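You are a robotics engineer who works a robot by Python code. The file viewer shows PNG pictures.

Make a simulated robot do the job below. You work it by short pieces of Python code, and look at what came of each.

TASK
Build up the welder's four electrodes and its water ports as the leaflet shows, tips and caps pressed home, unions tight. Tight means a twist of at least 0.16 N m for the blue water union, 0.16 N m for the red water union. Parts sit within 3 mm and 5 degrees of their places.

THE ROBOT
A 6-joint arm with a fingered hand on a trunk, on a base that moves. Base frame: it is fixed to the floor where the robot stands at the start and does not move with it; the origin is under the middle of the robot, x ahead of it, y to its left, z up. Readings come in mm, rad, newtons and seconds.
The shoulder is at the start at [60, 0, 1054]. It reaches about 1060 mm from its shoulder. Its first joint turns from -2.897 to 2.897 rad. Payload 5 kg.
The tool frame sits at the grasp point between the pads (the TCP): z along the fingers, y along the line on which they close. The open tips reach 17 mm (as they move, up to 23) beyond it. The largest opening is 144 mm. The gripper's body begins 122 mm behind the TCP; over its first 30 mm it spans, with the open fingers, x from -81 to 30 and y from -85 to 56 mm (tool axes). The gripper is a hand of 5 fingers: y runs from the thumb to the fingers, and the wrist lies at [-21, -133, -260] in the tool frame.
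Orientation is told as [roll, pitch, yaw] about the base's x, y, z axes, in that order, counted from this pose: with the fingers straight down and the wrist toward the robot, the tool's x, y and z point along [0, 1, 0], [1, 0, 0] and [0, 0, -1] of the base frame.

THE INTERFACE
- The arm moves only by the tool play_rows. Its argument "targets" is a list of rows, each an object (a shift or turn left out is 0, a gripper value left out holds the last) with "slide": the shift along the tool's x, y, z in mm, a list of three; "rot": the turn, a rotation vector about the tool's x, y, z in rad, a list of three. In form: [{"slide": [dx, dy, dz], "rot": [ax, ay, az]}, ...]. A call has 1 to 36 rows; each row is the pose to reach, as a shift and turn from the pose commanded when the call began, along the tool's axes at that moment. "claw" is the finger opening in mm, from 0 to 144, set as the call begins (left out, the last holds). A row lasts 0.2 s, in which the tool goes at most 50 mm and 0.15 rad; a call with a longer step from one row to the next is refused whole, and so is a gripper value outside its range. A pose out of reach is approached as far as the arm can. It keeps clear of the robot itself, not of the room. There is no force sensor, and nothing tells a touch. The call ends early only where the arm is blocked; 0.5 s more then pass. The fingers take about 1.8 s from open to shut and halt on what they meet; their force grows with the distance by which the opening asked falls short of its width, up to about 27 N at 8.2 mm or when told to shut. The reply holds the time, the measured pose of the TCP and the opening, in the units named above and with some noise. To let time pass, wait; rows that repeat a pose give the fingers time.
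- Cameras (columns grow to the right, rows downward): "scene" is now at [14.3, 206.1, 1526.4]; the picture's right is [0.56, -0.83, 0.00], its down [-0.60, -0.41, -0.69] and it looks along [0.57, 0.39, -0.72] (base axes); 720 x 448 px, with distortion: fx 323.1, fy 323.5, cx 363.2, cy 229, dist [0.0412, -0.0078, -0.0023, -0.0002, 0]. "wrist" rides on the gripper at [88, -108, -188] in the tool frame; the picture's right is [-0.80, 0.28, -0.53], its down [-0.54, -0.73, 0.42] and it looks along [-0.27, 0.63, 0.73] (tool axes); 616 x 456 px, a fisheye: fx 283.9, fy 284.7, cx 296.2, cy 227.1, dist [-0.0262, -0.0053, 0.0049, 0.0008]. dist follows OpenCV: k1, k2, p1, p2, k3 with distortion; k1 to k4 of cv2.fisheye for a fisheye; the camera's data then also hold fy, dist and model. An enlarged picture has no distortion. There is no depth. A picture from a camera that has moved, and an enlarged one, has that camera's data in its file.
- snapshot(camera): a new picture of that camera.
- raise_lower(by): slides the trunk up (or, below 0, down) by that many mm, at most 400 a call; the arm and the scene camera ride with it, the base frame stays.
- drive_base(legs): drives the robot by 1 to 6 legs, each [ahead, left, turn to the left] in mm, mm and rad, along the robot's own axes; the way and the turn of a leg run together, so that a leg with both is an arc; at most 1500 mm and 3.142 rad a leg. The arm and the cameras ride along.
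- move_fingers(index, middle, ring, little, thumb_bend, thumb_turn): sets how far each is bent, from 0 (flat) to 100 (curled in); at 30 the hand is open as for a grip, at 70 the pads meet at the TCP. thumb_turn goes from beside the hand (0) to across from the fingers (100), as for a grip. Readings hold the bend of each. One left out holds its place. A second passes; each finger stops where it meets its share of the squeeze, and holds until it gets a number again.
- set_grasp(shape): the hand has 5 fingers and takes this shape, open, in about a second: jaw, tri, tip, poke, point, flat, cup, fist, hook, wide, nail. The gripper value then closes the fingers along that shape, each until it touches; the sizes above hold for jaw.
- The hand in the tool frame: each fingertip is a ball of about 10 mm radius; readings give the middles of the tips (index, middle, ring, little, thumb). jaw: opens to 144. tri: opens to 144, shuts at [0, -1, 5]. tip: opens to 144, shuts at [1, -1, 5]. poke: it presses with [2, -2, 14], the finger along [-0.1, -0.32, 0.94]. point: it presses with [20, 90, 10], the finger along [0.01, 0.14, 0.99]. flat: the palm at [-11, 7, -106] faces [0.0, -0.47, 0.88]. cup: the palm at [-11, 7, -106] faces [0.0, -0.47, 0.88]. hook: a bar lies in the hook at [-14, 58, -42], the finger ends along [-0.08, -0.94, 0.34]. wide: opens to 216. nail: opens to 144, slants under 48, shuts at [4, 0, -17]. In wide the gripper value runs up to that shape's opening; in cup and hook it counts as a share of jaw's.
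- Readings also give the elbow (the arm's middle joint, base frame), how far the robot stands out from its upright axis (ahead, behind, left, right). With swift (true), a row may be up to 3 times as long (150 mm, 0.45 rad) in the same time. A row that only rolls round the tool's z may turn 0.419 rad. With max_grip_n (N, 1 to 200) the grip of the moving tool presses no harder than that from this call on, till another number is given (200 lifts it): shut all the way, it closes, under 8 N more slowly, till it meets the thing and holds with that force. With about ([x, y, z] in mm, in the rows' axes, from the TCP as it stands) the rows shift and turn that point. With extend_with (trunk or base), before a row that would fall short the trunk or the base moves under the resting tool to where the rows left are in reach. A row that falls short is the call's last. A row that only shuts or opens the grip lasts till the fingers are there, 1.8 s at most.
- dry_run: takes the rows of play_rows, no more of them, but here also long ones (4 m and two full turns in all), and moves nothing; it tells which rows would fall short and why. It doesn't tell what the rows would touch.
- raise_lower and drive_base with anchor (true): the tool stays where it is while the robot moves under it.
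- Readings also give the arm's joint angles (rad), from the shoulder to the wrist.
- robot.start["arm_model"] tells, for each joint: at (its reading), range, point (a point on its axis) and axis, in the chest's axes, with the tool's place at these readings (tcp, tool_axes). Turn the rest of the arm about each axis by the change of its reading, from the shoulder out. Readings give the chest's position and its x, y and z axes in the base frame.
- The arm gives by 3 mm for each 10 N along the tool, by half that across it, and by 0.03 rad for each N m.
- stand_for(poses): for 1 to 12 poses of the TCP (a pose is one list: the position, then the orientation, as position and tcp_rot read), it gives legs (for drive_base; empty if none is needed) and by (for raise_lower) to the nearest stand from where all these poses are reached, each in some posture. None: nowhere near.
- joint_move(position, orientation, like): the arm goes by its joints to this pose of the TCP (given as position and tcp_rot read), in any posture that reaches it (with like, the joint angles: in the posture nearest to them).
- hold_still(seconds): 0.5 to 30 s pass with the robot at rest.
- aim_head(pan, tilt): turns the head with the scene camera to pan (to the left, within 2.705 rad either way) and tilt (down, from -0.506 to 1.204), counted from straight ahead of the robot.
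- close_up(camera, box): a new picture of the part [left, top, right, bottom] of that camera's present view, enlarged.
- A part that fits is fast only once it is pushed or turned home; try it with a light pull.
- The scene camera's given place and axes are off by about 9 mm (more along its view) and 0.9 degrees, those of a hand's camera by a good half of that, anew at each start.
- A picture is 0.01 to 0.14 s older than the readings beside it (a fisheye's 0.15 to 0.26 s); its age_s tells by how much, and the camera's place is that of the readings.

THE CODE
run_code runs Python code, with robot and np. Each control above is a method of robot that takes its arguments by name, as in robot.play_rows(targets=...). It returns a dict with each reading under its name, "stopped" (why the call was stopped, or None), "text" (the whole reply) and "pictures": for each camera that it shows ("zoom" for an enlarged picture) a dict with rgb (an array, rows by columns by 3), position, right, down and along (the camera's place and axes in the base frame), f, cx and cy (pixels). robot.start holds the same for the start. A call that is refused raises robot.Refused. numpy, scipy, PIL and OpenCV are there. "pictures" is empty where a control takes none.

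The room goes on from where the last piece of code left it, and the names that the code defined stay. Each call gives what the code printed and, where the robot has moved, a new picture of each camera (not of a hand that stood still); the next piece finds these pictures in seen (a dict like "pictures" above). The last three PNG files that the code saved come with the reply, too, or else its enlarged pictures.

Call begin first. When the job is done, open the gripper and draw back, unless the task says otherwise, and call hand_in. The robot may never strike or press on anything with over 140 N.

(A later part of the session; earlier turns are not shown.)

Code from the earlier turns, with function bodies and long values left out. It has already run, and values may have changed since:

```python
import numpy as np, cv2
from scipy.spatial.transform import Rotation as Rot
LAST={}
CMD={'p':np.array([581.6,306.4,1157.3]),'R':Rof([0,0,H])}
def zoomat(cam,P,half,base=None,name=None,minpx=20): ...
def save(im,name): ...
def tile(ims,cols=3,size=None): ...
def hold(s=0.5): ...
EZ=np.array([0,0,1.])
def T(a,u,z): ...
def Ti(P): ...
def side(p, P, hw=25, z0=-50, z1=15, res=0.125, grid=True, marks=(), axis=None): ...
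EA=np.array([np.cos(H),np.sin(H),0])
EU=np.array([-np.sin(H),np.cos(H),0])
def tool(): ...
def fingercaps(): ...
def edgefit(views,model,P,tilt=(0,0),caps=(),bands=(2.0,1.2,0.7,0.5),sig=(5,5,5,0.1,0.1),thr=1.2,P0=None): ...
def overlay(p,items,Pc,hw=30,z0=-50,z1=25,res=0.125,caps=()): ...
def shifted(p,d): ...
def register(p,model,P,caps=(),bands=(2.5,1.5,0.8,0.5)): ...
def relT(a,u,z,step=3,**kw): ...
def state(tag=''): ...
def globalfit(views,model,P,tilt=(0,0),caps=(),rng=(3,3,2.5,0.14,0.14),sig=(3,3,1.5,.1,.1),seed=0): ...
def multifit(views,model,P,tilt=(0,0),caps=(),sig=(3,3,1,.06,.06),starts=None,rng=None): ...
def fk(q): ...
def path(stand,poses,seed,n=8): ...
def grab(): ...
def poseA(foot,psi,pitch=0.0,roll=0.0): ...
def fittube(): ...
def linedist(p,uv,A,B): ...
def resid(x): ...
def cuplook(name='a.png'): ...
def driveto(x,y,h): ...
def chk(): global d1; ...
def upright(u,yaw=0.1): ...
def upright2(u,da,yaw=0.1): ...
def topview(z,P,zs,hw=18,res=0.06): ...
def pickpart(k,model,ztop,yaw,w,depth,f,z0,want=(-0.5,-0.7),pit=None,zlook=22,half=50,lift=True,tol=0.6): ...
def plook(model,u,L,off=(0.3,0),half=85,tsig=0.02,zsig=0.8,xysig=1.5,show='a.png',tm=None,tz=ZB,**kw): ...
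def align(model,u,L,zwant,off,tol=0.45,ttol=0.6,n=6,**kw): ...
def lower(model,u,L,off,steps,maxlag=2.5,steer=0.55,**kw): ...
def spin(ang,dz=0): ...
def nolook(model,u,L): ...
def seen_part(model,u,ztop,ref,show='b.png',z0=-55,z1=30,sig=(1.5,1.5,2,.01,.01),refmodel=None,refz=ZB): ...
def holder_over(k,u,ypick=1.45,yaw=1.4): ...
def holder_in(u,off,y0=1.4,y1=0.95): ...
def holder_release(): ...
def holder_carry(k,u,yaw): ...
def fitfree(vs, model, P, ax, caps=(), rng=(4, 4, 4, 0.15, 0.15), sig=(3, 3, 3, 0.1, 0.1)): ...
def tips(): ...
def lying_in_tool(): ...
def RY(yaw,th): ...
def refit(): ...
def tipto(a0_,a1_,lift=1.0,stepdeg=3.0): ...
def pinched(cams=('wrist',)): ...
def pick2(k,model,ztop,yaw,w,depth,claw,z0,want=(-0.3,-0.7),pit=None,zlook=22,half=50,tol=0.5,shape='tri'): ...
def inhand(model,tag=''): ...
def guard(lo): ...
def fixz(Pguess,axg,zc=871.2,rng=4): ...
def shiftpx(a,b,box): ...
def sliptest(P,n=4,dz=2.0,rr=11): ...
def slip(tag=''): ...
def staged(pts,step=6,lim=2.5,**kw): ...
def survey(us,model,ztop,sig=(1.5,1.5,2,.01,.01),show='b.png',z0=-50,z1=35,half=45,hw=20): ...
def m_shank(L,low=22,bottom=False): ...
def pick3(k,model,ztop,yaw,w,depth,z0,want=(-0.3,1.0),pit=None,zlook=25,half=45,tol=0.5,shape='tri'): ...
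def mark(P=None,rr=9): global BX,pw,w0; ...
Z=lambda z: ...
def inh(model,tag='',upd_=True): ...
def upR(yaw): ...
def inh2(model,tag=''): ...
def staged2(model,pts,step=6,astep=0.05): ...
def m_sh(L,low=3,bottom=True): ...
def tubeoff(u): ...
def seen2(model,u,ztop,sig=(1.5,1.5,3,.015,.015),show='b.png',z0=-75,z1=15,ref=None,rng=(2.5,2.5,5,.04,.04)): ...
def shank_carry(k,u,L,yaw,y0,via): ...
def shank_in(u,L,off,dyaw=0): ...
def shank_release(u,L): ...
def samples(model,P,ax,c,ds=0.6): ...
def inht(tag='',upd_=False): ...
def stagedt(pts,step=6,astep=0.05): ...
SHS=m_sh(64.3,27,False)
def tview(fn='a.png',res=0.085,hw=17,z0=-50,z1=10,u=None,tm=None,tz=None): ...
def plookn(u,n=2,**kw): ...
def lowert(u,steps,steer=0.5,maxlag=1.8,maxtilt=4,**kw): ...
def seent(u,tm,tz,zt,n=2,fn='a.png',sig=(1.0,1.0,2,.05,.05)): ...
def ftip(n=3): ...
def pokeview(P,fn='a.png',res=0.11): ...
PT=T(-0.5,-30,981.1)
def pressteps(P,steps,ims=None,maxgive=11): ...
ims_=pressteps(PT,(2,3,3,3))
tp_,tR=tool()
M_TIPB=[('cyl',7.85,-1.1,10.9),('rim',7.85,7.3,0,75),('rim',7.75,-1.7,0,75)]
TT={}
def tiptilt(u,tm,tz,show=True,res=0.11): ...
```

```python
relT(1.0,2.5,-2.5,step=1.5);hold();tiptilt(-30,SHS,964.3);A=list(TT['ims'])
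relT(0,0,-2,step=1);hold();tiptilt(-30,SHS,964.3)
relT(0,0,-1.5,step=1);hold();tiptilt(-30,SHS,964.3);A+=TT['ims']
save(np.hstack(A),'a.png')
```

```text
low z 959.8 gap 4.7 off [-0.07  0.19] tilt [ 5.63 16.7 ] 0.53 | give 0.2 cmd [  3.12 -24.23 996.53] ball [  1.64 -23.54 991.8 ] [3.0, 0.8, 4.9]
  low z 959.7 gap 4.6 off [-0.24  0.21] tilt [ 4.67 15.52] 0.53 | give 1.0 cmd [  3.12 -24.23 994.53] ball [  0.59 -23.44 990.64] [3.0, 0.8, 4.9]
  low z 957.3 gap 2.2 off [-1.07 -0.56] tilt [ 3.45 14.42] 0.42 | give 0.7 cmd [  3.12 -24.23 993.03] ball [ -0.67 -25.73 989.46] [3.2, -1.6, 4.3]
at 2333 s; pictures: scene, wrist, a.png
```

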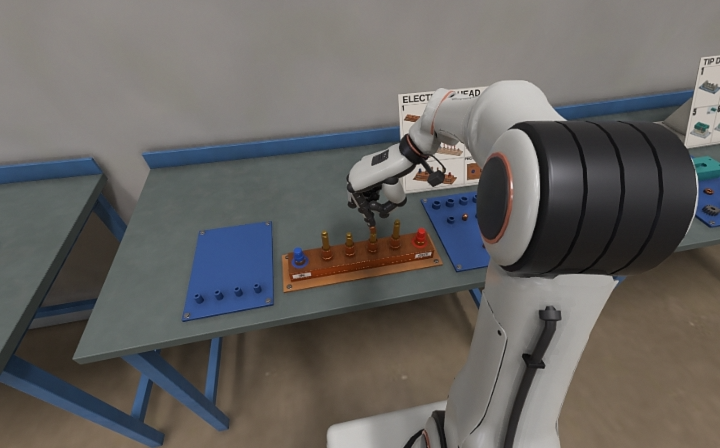

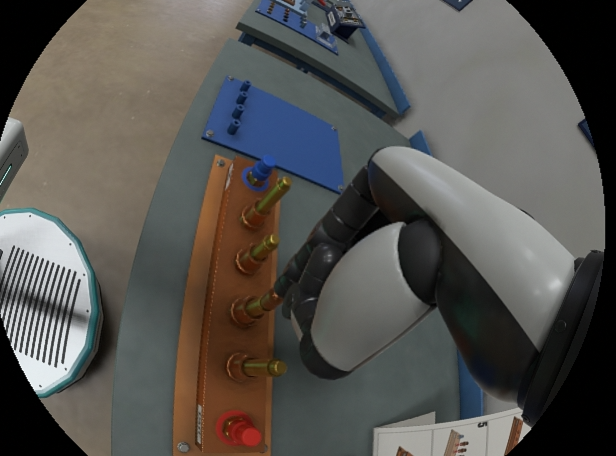

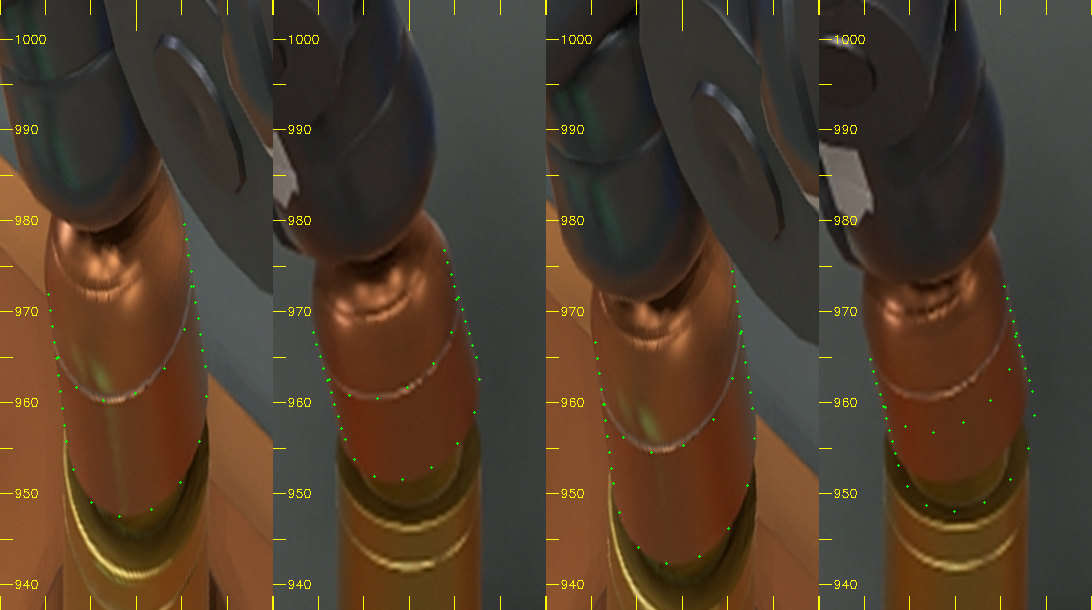

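```python
def register2(p,model,P,caps):
    Q,t,sc,n=globalfit([p],model,P,(0,0),caps,rng=(5,5,0.01,1e-4,1e-4),sig=(4,4,0.01,1e-4,1e-4))
    Q,_,info=edgefit([p],model,Q,caps=caps,bands=(0.6,0.4),sig=(2,2,1e-3,1e-5,1e-5))
    return shifted(p,np.array(P)-Q),Ti(Q)-Ti(P),info
import time
def tiptilt(u,tm,tz,show=True,res=0.11):
    caps=fingercaps()[:1];vs=[];zh=TT.get('z',tz-2);rg=[]
    hc=[(T(0,u,zh+3),T(0,u,zh+12),8.0)]
    for cam in ('wrist','scene'):
        z=zoomat(cam,T(0,u,tz+2),36);z,d,info=register2(z,[m for m in tm if not (m[0]=='rim' and m[1]<6) and not (m[0]=='cyl' and m[1]<6)],T(0,u,tz),caps+hc);vs.append(z);rg.append(d[:2])
    P,tl,info=multifit(vs,M_TIPB,T(0,u,zh),TT.get('tl',(0,0)),caps=[],sig=(0.4,0.4,2.5,.12,.12))
    TT.update(z=P[2],tl=tl,vs=vs,P=P,score=float(info[-1]))
    tp_,tR=tool();gv=tp_[2]-CMD['p'][2];TT['give']=gv
    print('  gap',round(P[2]-2-(tz-9.2),1),'off',Ti(P)[:2]-[0,u],'tilt',np.degrees(tl),round(float(info[-1]),2),'| give',round(gv,1),'cmd',Ti(CMD['p']),'ball',Ti(tp_+tR@np.array(LAST['fingertips'][0])),LAST['fingertips'][0],'reg',np.round(rg,1).ravel())
    TT['ims']=[overlay(z,[(M_TIPB,P,tl,(0,255,0)),(tm,T(0,u,tz),(0,0),(255,255,0))],T(0,u,tz),hw=15,z0=-30,z1=37,res=res,caps=[]) for z in vs]
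    if show: save(tile(TT['ims']),'a.png')
    return np.degrees(tl)
TT.update(z=961.6,tl=(0.05,0.25))
t_=time.time();tiptilt(-30,SHS,964.3);print(time.time()-t_);A=list(TT['ims'])
relT(0,0,-1.5,step=1);hold();tiptilt(-30,SHS,964.3);A+=TT['ims']
save(np.hstack(A),'a.png')
```

```text
  gap 4.3 off [ 0.01 -0.09] tilt [ 4.04 14.51] 0.55 | give 0.7 cmd [  3.12 -24.23 993.03] ball [ -0.67 -25.73 989.46] [3.2, -1.6, 4.3] reg [-1.  -0.9  0.8 -0.8]
8.341269731521606
  gap 4.3 off [0.2  0.49] tilt [ 5.72 15.95] 0.51 | give 1.6 cmd [  3.12 -24.23 991.53] ball [  1.23 -22.94 989.61] [2.6, 0.8, 3.5] reg [0.4 0.3 1.1 0.4]
at 2335 s; pictures: scene, wrist, a.png
```

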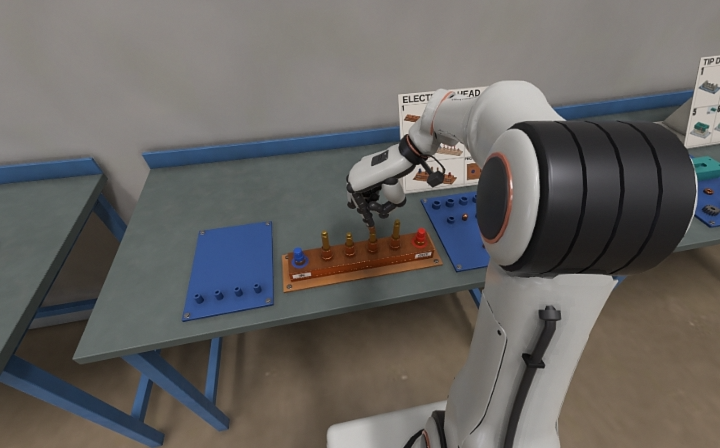

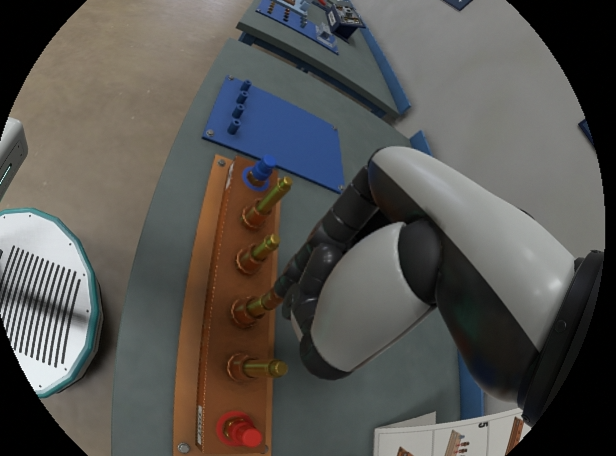

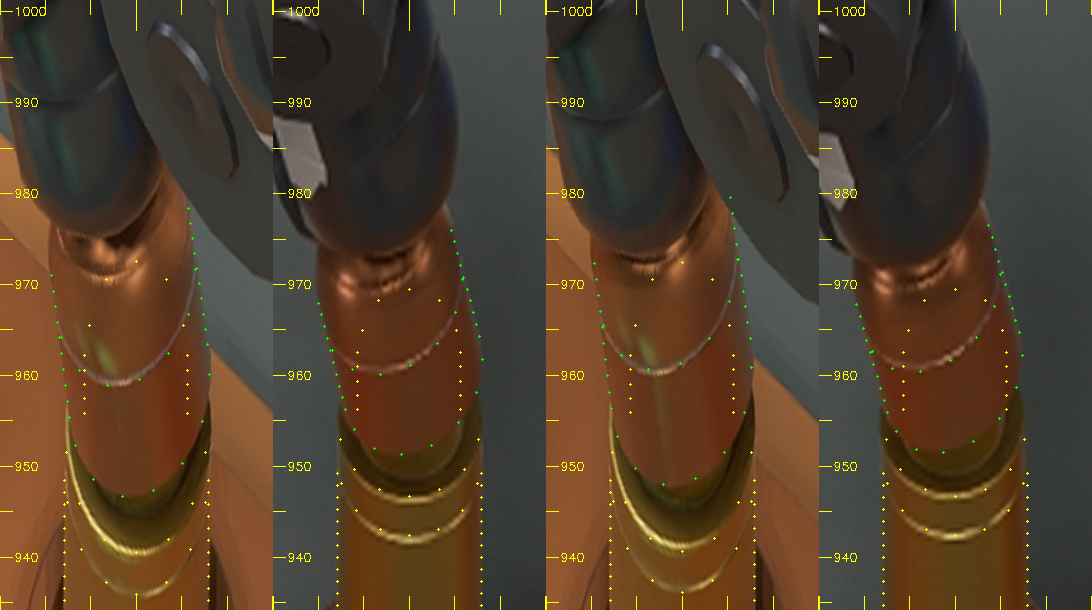

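```python
relT(-0.6,-2,-1,step=1);hold();tiptilt(-30,SHS,964.3);A=list(TT['ims'])
relT(-0.6,-2,0,step=1);hold();tiptilt(-30,SHS,964.3);A+=TT['ims']
save(np.hstack(A),'a.png')
```

```text
gap 4.6 off [-0.06  0.16] tilt [ 5.62 16.73] 0.52 | give 2.0 cmd [  2.52 -26.23 990.53] ball [  0.07 -23.95 989.21] [3.4, 0.8, 3.3] reg [ 0.2  0.   1.4 -0.5]
  gap 4.5 off [0.04 0.28] tilt [ 5.69 17.18] 0.52 | give 3.4 cmd [  1.92 -28.23 990.53] ball [ -0.2  -25.62 989.13] [3.5, 2.2, 4.8] reg [ 1.1 -0.5  2.1 -0.2]
at 2338 s; pictures: scene, wrist, a.png
```

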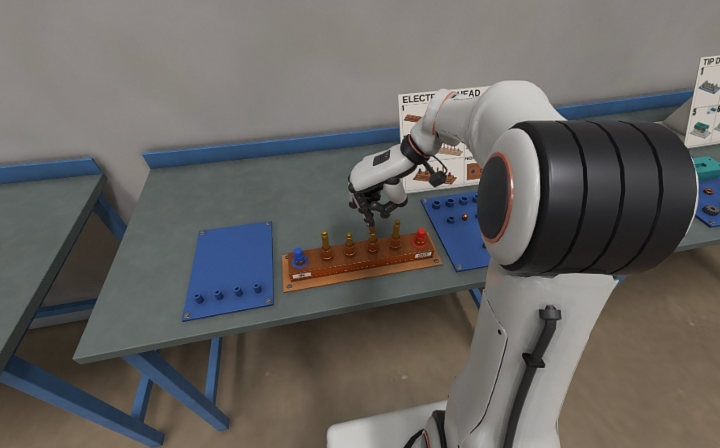

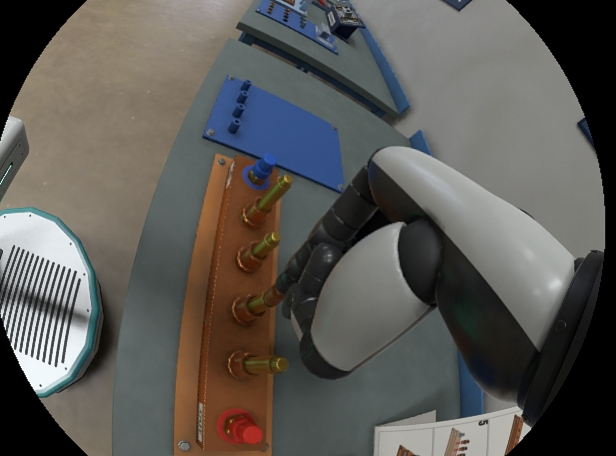

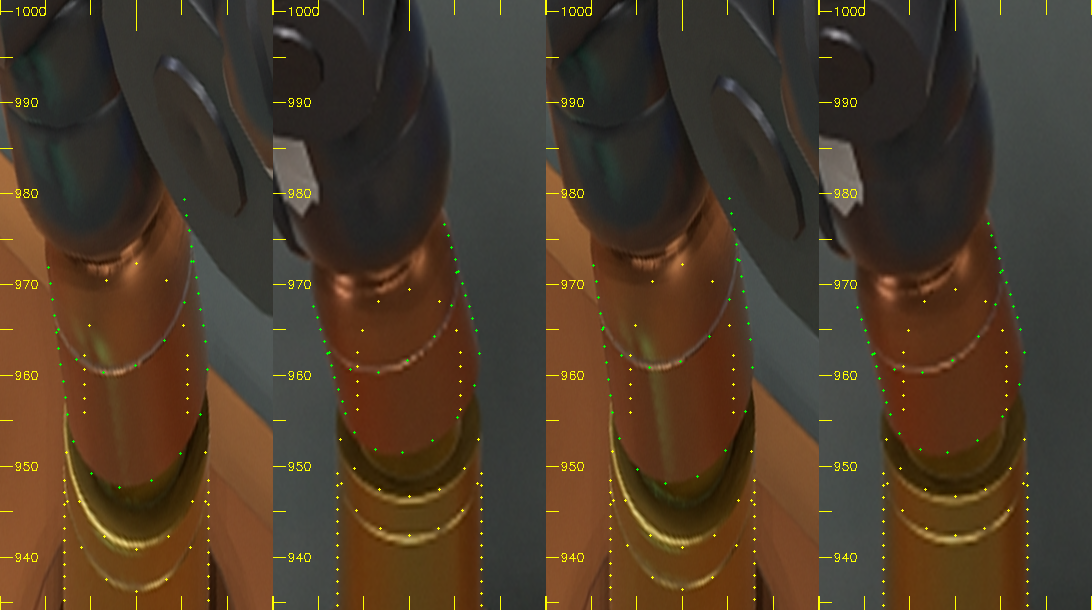

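```python
relT(-0.6,-2,0.5,step=1);hold();tiptilt(-30,SHS,964.3);A=list(TT['ims'])
if np.degrees(TT['tl'][1])>8:
    relT(-0.6,-2,0.3,step=1);hold();tiptilt(-30,SHS,964.3);A+=TT['ims']
save(np.hstack(A),'a.png')
```

```text
gap 4.7 off [-0.28  0.15] tilt [ 5.09 16.53] 0.52 | give 3.3 cmd [  1.32 -30.23 991.03] ball [  1.19 -25.06 988.26] [2.3, 5.4, 6.1] reg [ 1.8  0.1  2.  -0.7]
  gap 4.4 off [ 0.07 -0.24] tilt [ 4.95 13.72] 0.52 | give 2.6 cmd [  0.72 -32.23 991.33] ball [ -1.1  -26.9  989.15] [3.9, 4.0, 4.8] reg [ 0.4 -1.1  1.8 -1.7]
at 2341 s; pictures: scene, wrist, a.png
```

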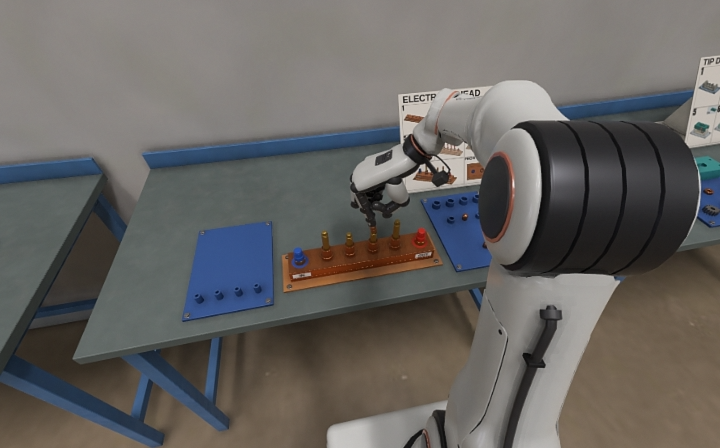

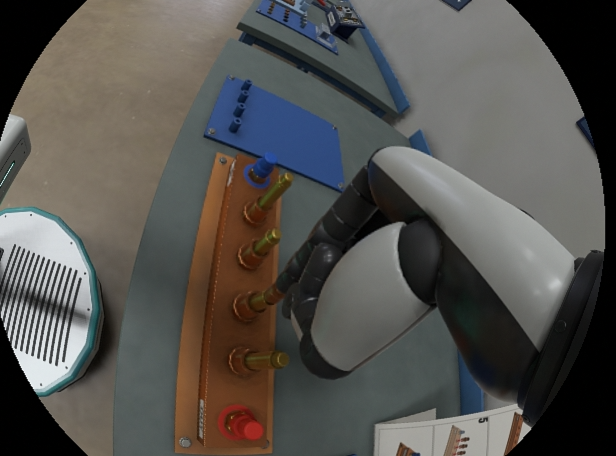

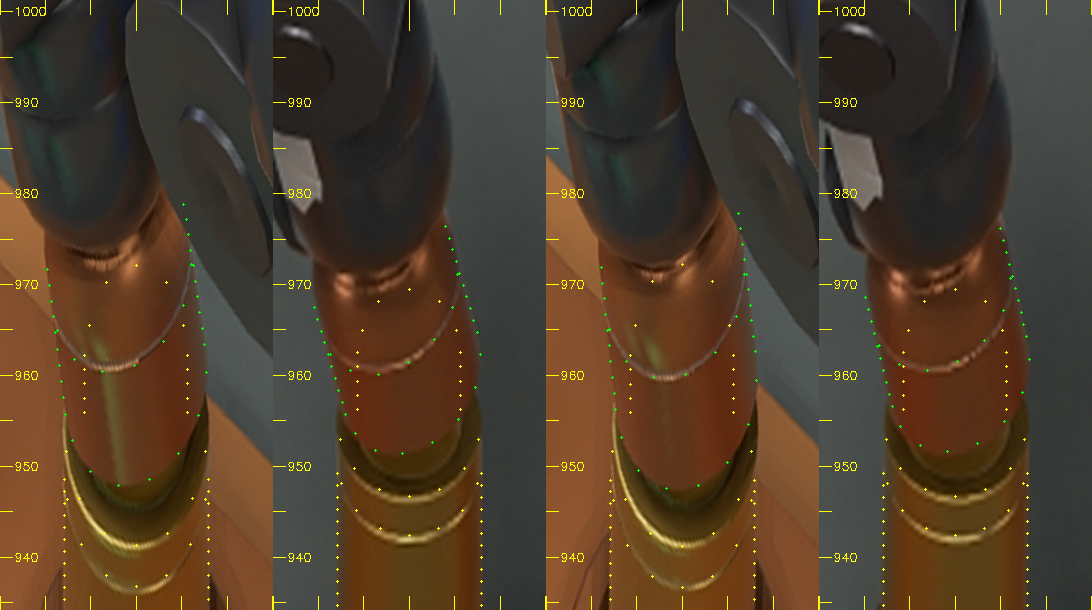

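```python
A=[]
for i in range(2):
    relT(-0.5,-1.5,0.3,step=1);hold();t_=tiptilt(-30,SHS,964.3);A+=TT['ims']
    if t_[1]<4: break
save(np.hstack(A),'a.png')
```

```text
gap 4.0 off [ 0.16 -0.45] tilt [3.85 7.14] 0.53 | give 2.9 cmd [  0.22 -33.73 991.63] ball [ -2.64 -29.32 989.75] [3.9, 4.0, 4.8] reg [-0.7 -1.5  1.8 -2. ]
  gap -0.3 off [ 0.23 -0.62] tilt [3.36 4.69] 0.48 | give 1.4 cmd [ -0.28 -35.23 991.93] ball [ -2.24 -29.75 988.52] [3.9, 4.0, 4.8] reg [-0.6 -1.7  5.3 -3.1]
at 2344 s; pictures: scene, wrist, a.png
```

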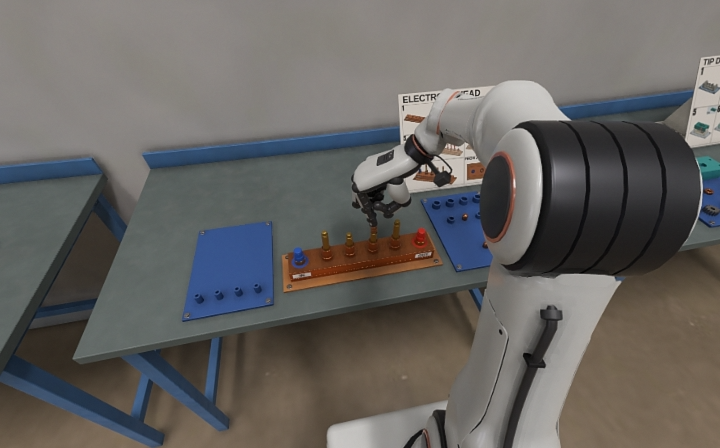

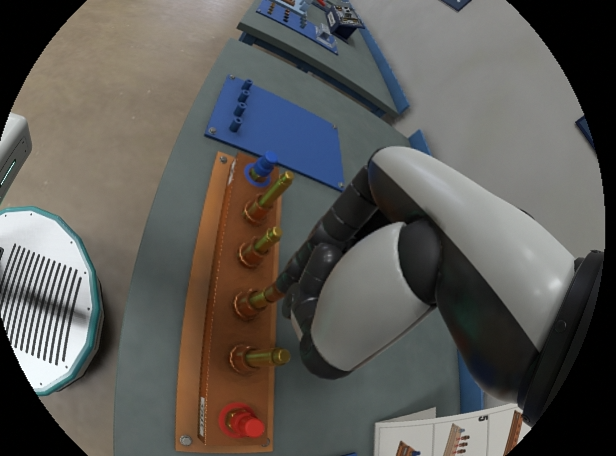

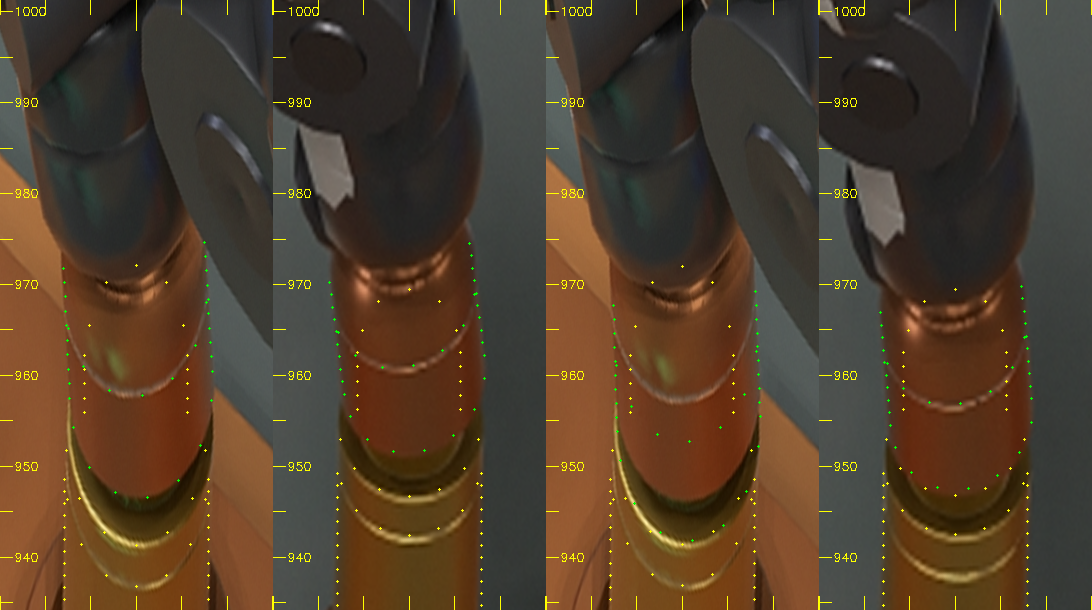

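```python
REG={'wrist':np.array([-0.3,-1.0]),'scene':np.array([1.6,-1.5])}
def register2(p,model,P,caps):
    c=REG[p['cam']]
    Q,t,sc,n=globalfit([p],model,P+c[0]*EA+c[1]*EU,(0,0),caps,rng=(1.9,2.5,0.01,1e-4,1e-4) if p['cam']=='scene' else (1.8,1.8,0.01,1e-4,1e-4),sig=(2,3,0.01,1e-4,1e-4))
    Q,_,info=edgefit([p],model,Q,caps=caps,bands=(0.6,0.4),sig=(2,2,1e-3,1e-5,1e-5))
    return shifted(p,np.array(P)-Q),Ti(Q)-Ti(P),info
TT.update(z=961.0,tl=(0.03,0.06))
tiptilt(-30,SHS,964.3);A=list(TT['ims'])
relT(-0.3,-1.0,-1.5,step=1);hold();t_=tiptilt(-30,SHS,964.3);A+=TT['ims']
save(np.hstack(A),'a.png')
```

```text
gap 4.0 off [ 0.06 -0.57] tilt [2.64 5.23] 0.55 | give 1.4 cmd [ -0.28 -35.23 991.93] ball [ -2.24 -29.75 988.52] [3.9, 4.0, 4.8] reg [-0.6 -1.7  1.6 -2.2]
  gap 4.1 off [-0.16 -0.71] tilt [1.69 0.97] 0.54 | give 3.5 cmd [ -0.58 -36.23 990.43] ball [ -1.61 -32.5  988.59] [3.1, 2.8, 5.4] reg [ 0.3 -2.1  1.1 -2.3]
at 2345 s; pictures: scene, wrist, a.png
```

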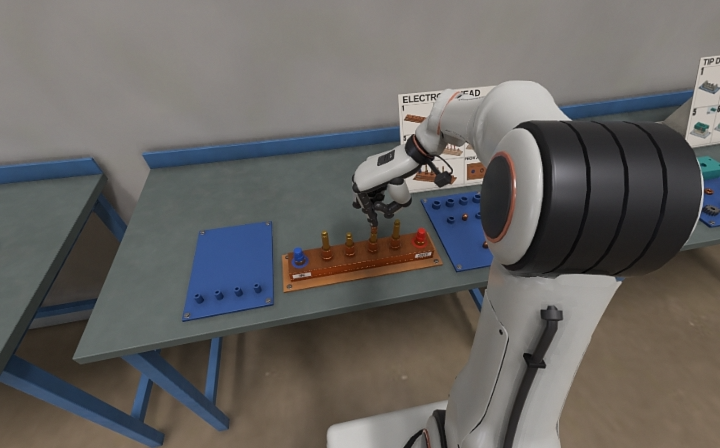

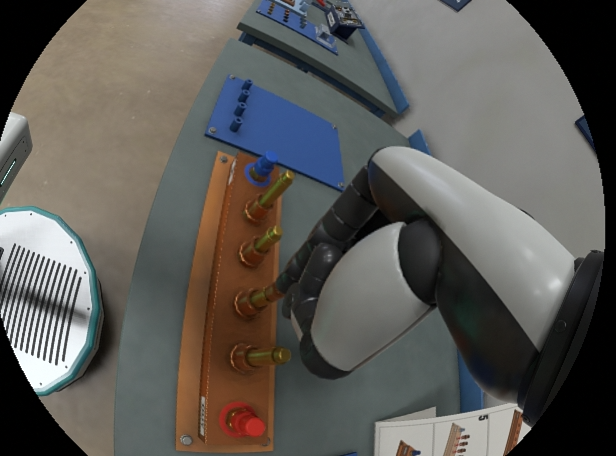

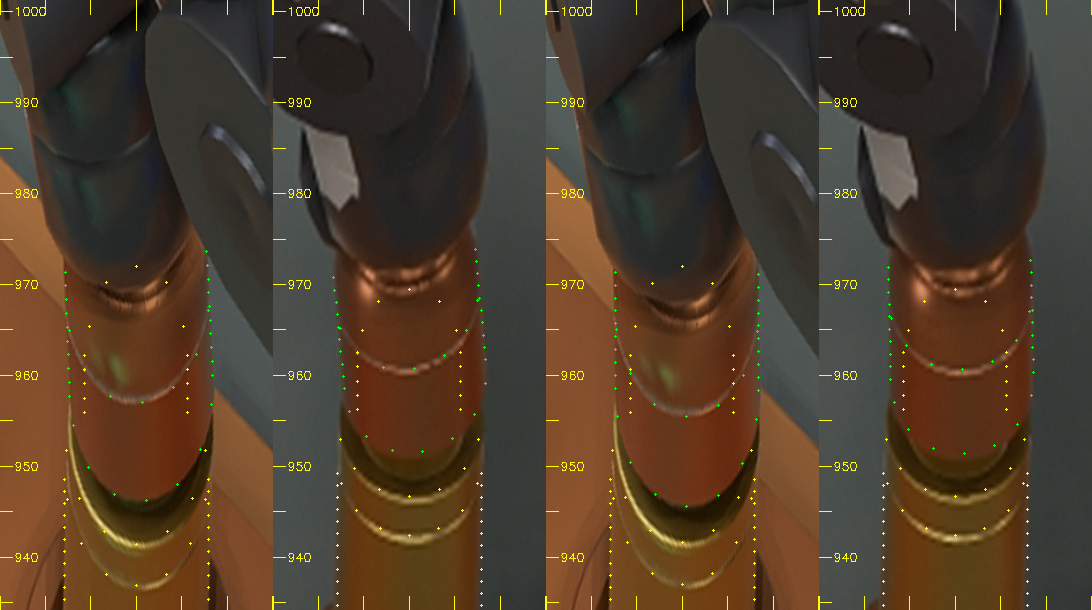

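```python
def pushloop(u,tm,tz,n,want=(0,0),dz=-1.5,gain=0.25,maxgive=11,maxtilt=7,keep=2):
    A=[]
    for i in range(n):
        e=np.degrees(TT['tl'])-want;c=np.clip(-gain*e,-1.2,1.2)
        d=dz if np.hypot(*e)<3.5 else 0
        if TT['give']>maxgive: break
        relT(c[0],c[1],d,step=1);hold();t_=tiptilt(u,tm,tz,show=False);A+=TT['ims']
        if np.hypot(*t_)>maxtilt or TT['score']<0.4: break
    save(np.hstack(A[-2*keep:]),'a.png')
pushloop(-30,SHS,964.3,3,want=(0.5,-0.8))
```

```text
gap 0.1 off [-0.13 -0.96] tilt [-0.14 -4.27] 0.28 | give 3.8 cmd [ -0.88 -36.67 988.93] ball [ -2.48 -32.26 987.04] [3.2, 2.2, 5.7] reg [-0.2 -2.7  0.  -4.1]
at 2347 s; pictures: scene, wrist, a.png
```

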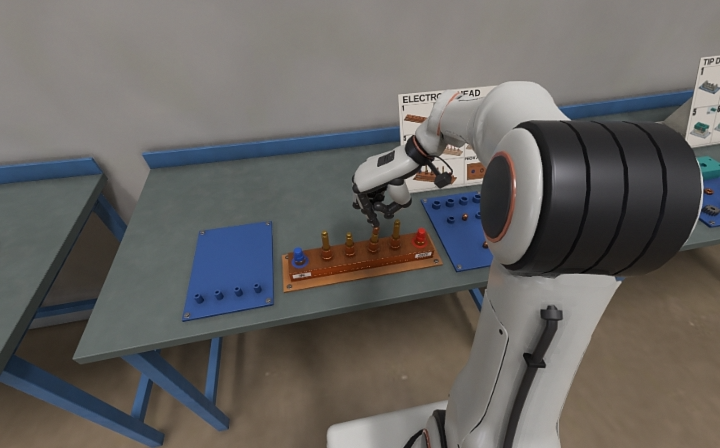

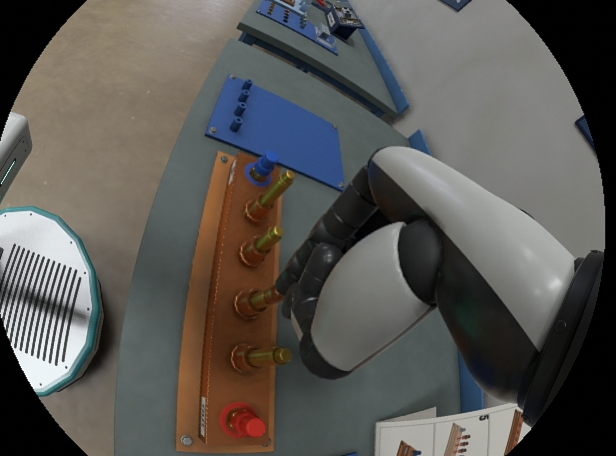

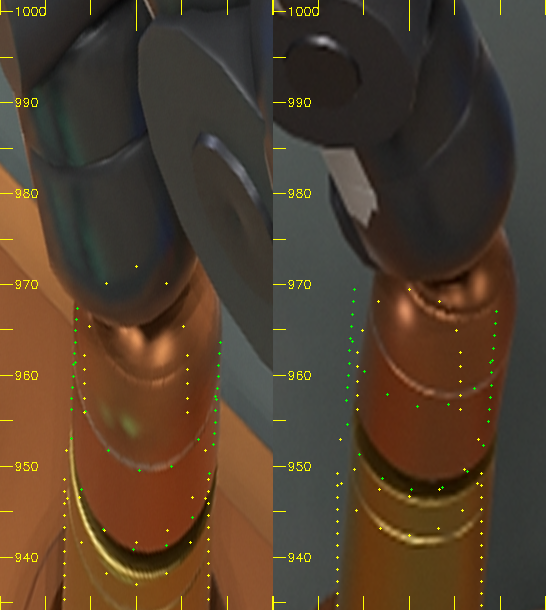

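```python
def stackview(u,zt,fn='a.png',res=0.16,hw=24,half=62):
    ims=[side(zoomat(c_,T(0,u,(zt+895)/2),half),T(0,u,zt),hw,880-zt,22,res)[0] for c_ in ('wrist','scene')]
    if fn: save(np.hstack(ims),fn)
    return ims
A=stackview(-30,980,None)
relT(0,2.5,3,step=1);hold();A+=stackview(-30,980,None)
save(np.hstack(A),'a.png');state()
```

```text
cmd [ -0.88 -34.17 991.93] tool [ -0.03 -34.7  992.86] rot err [ 3.1   3.25 -3.3 ] w 0.0 [[2.8, -1.1, 4.2], [-13.3, -5.2, -67.0], [9.5, -4.8, -58.0]]
at 2349 s; pictures: scene, wrist, a.png
```

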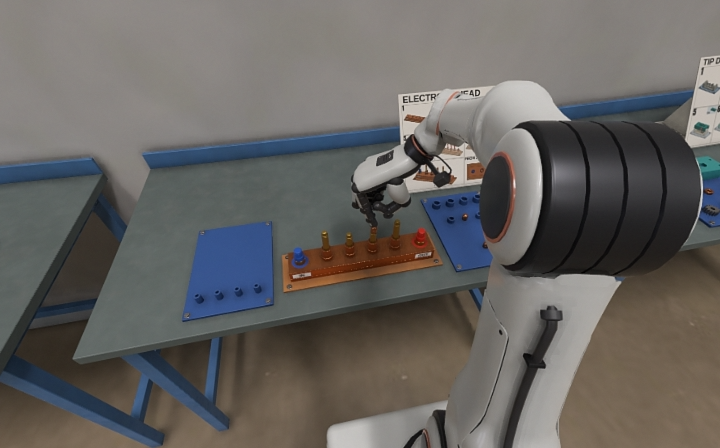

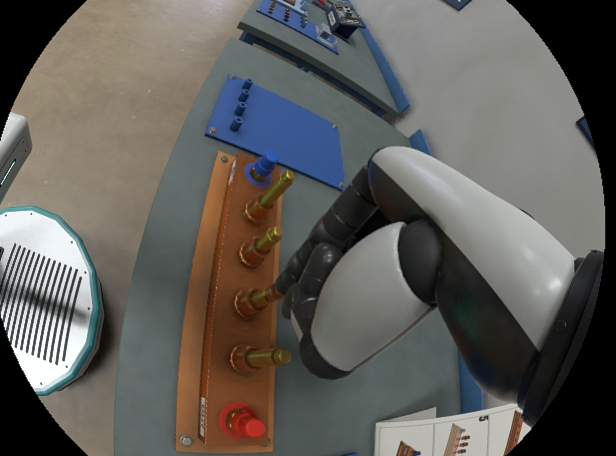

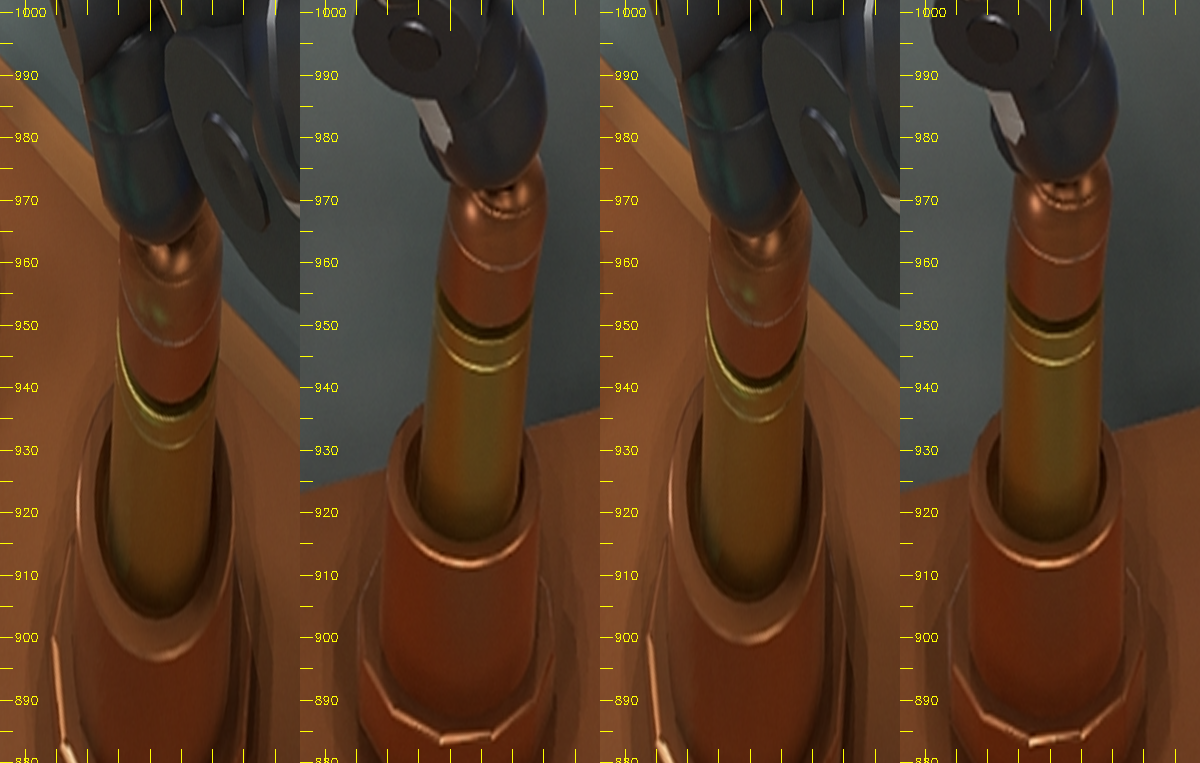

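```python
relT(0.5,1.5,8,step=2);hold();relT(0,0,8,step=3);hold()
seent(-30,SHS,964.3,977.5,n=1,fn='b.png',sig=(2,2,2,.08,.08))
stackview(-30,980,'a.png');state()
```

```text
seen top [ -0.51 -31.17 977.51] low [ -0.18 -29.88 957.16] tilt [-0.93 -3.65] [(83, 113), (99, 113), np.float64(0.54)]
 cmd [  -0.38  -32.67 1007.93] tool [   0.12  -34.34 1008.48] rot err [ 1.02  2.53 -3.38] w 0.0 [[3.3, 1.1, 3.7], [-13.3, -5.2, -67.0], [8.7, -4.1, -58.1]]
at 2352 s; pictures: scene, wrist, b.png, a.png
```

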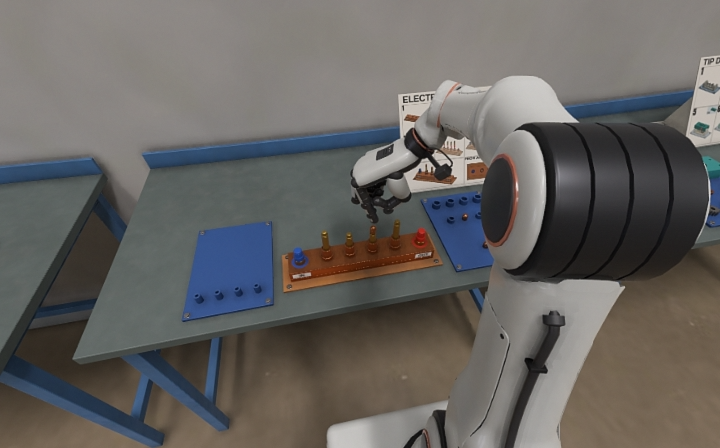

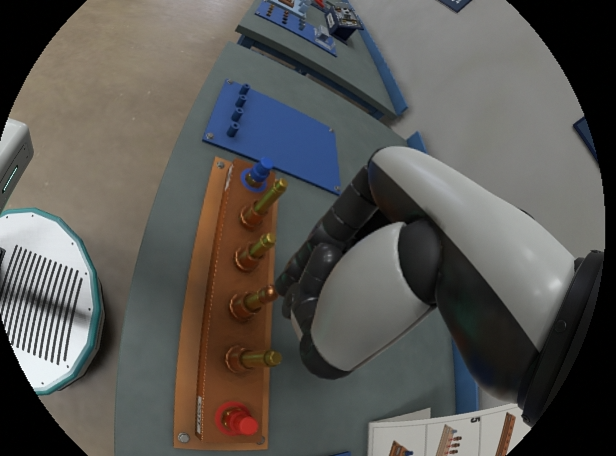

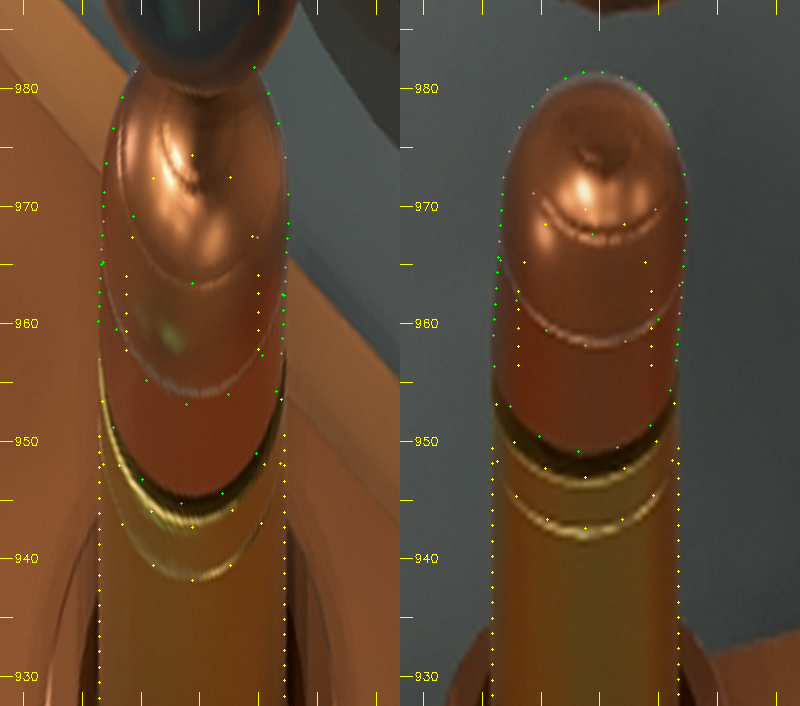

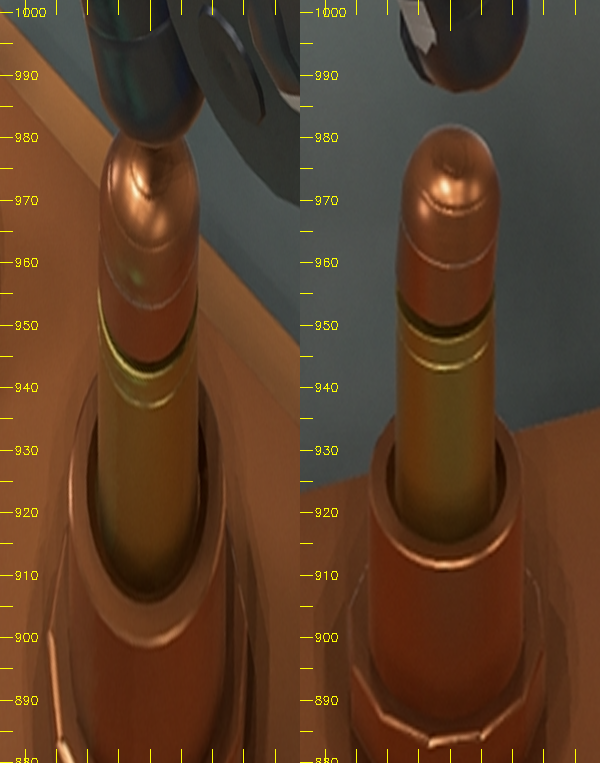

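```python
REG={'wrist':np.array([0.2,0.3]),'scene':np.array([1.2,0.3])}
def register2(p,model,P,caps):
    c=REG[p['cam']]
    Q,t,sc,n=globalfit([p],model,P+c[0]*EA+c[1]*EU,(0,0),caps,rng=(1.9,3.5,0.01,1e-4,1e-4) if p['cam']=='scene' else (1.9,1.9,0.01,1e-4,1e-4),sig=(2,3,0.01,1e-4,1e-4))
    Q,_,info=edgefit([p],model,Q,caps=caps,bands=(0.6,0.4),sig=(2,2,1e-3,1e-5,1e-5))
    d=Ti(Q)-Ti(P);REG[p['cam']]=0.4*c+0.6*d[:2]
    return shifted(p,np.array(P)-Q),d,info
TT.update(z=959.2,tl=(-0.01,-0.06))
relT(1.8,2.0,-8,step=2);hold();print(Ti(ftip(1)));relT(0,0,-6,step=2);hold()
tiptilt(-30,SHS,964.3);A=list(TT['ims'])
relT(0,0,-2.5,step=1);hold();tiptilt(-30,SHS,964.3);A+=TT['ims']
save(np.hstack(A),'a.png')
```

```text
[ -0.91 -29.47 997.75]
  gap 2.0 off [-0.15 -0.01] tilt [-1.33 -3.8 ] 0.56 | give 0.3 cmd [  1.42 -30.67 993.93] ball [ -0.1  -29.13 990.56] [3.3, 1.1, 3.7] reg [0.9 0.8 1.1 0.3]
  gap 2.0 off [-0.27 -0.27] tilt [-1.74 -4.83] 0.55 | give 1.4 cmd [  1.42 -30.67 991.43] ball [ -1.4  -32.54 988.43] [2.1, -0.5, 4.4] reg [-0.9 -0.6  0.5 -0.7]
at 2358 s; pictures: scene, wrist, a.png
```

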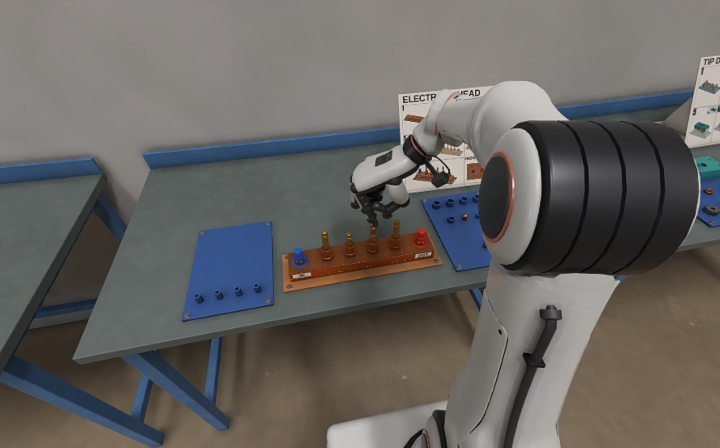

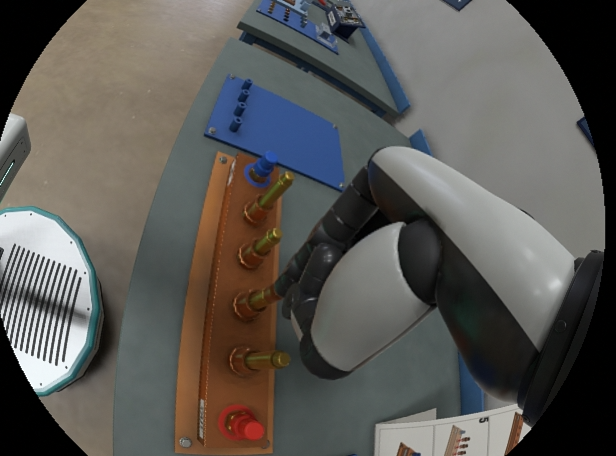

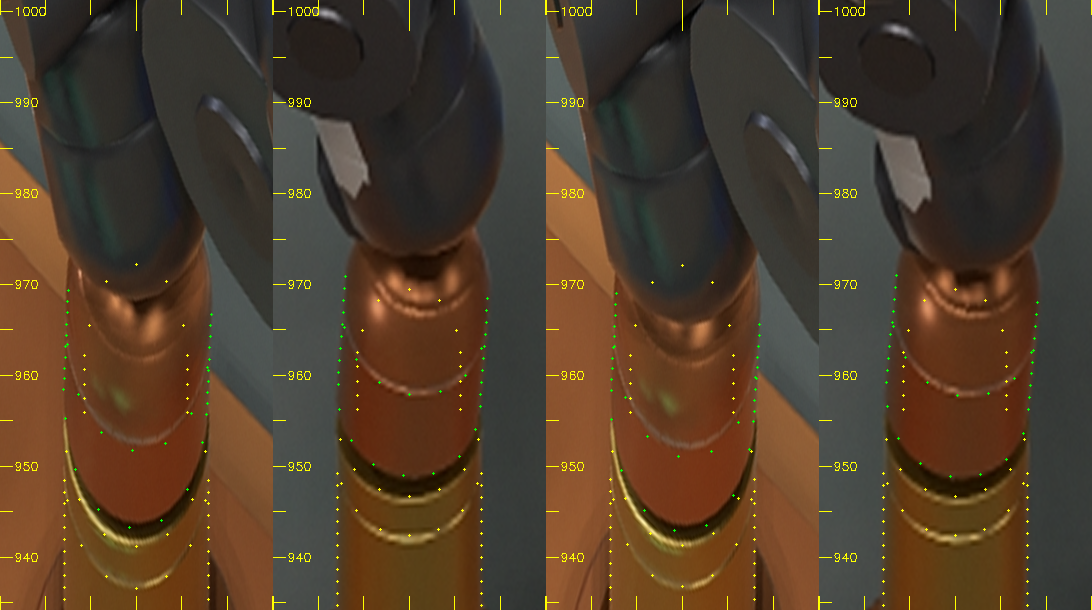

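```python
relT(0.7,1.5,-1.5,step=1);hold();tiptilt(-30,SHS,964.3);A=list(TT['ims'])
e=np.degrees(TT['tl']);c=np.clip(-0.25*e,-1,1)
relT(c[0],c[1],-1.5,step=1);hold();tiptilt(-30,SHS,964.3);A+=TT['ims']
save(np.hstack(A),'a.png')
```

```text
gap 1.2 off [0.3  0.04] tilt [0.27 1.19] 0.57 | give 2.0 cmd [  2.12 -29.17 989.93] ball [ -1.99 -29.67 987.81] [3.7, -0.8, 4.1] reg [-0.5  0.5  1.6  0.1]
  gap 1.9 off [-0.25 -0.3 ] tilt [1.43 3.34] 0.56 | give 2.4 cmd [  2.06 -29.47 988.43] ball [ -0.53 -28.82 987.41] [3.2, 0.2, 3.4] reg [-0.3 -0.4  0.7 -0.9]
at 2361 s; pictures: scene, wrist, a.png
```

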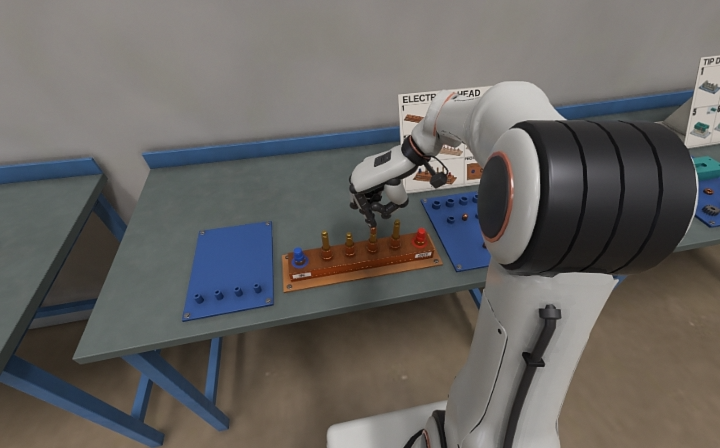

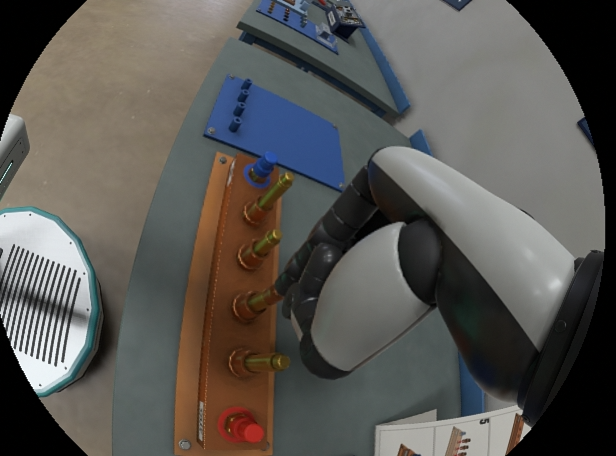

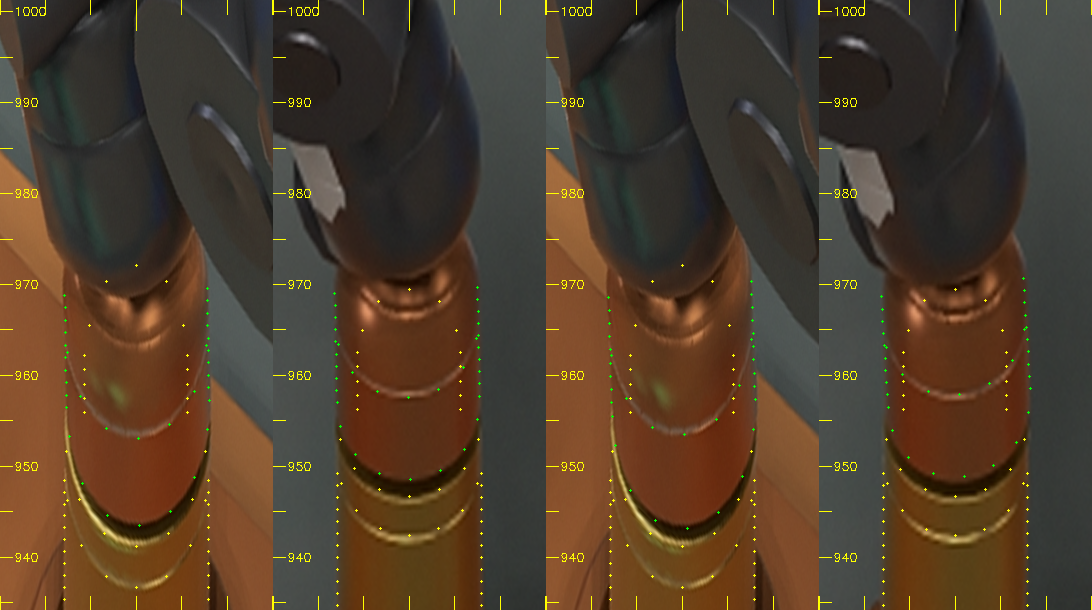

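```python
def pushloop(u,tm,tz,n,want=(0,0),dz=-1.5,gain=0.2,maxgive=11,maxtilt=7,keep=2,ff=(0,0)):
    A=[]
    for i in range(n):
        e=np.degrees(TT['tl'])-want;c=np.clip(-gain*e,-1.0,1.0)
        d=dz if np.hypot(*e)<4.2 else 0
        if TT['give']>maxgive: break
        relT(c[0]+ff[0]*d,c[1]+ff[1]*d,d,step=1);hold();t_=tiptilt(u,tm,tz,show=False);A+=TT['ims']
        if np.hypot(*t_)>maxtilt or TT['score']<0.4 or np.abs(REG['scene'][1])>2.2: break
    save(np.hstack(A[-2*keep:]),'a.png')
pushloop(-30,SHS,964.3,3,want=(0.3,0.8))
```

```text
gap 1.1 off [-0.09 -0.56] tilt [1.99 5.66] 0.57 | give 3.4 cmd [  1.83 -29.97 986.93] ball [ -0.77 -28.74 986.17] [3.3, -0.2, 4.2] reg [-0.6 -1.2  0.5 -2.7]
  gap 1.1 off [-0.15 -0.4 ] tilt [2.88 6.55] 0.58 | give 3.7 cmd [  1.49 -30.95 986.93] ball [ -0.27 -28.91 985.88] [3.1, 1.4, 4.7] reg [-0.4 -2.   0.4 -2. ]
at 2364 s; pictures: scene, wrist, a.png
```

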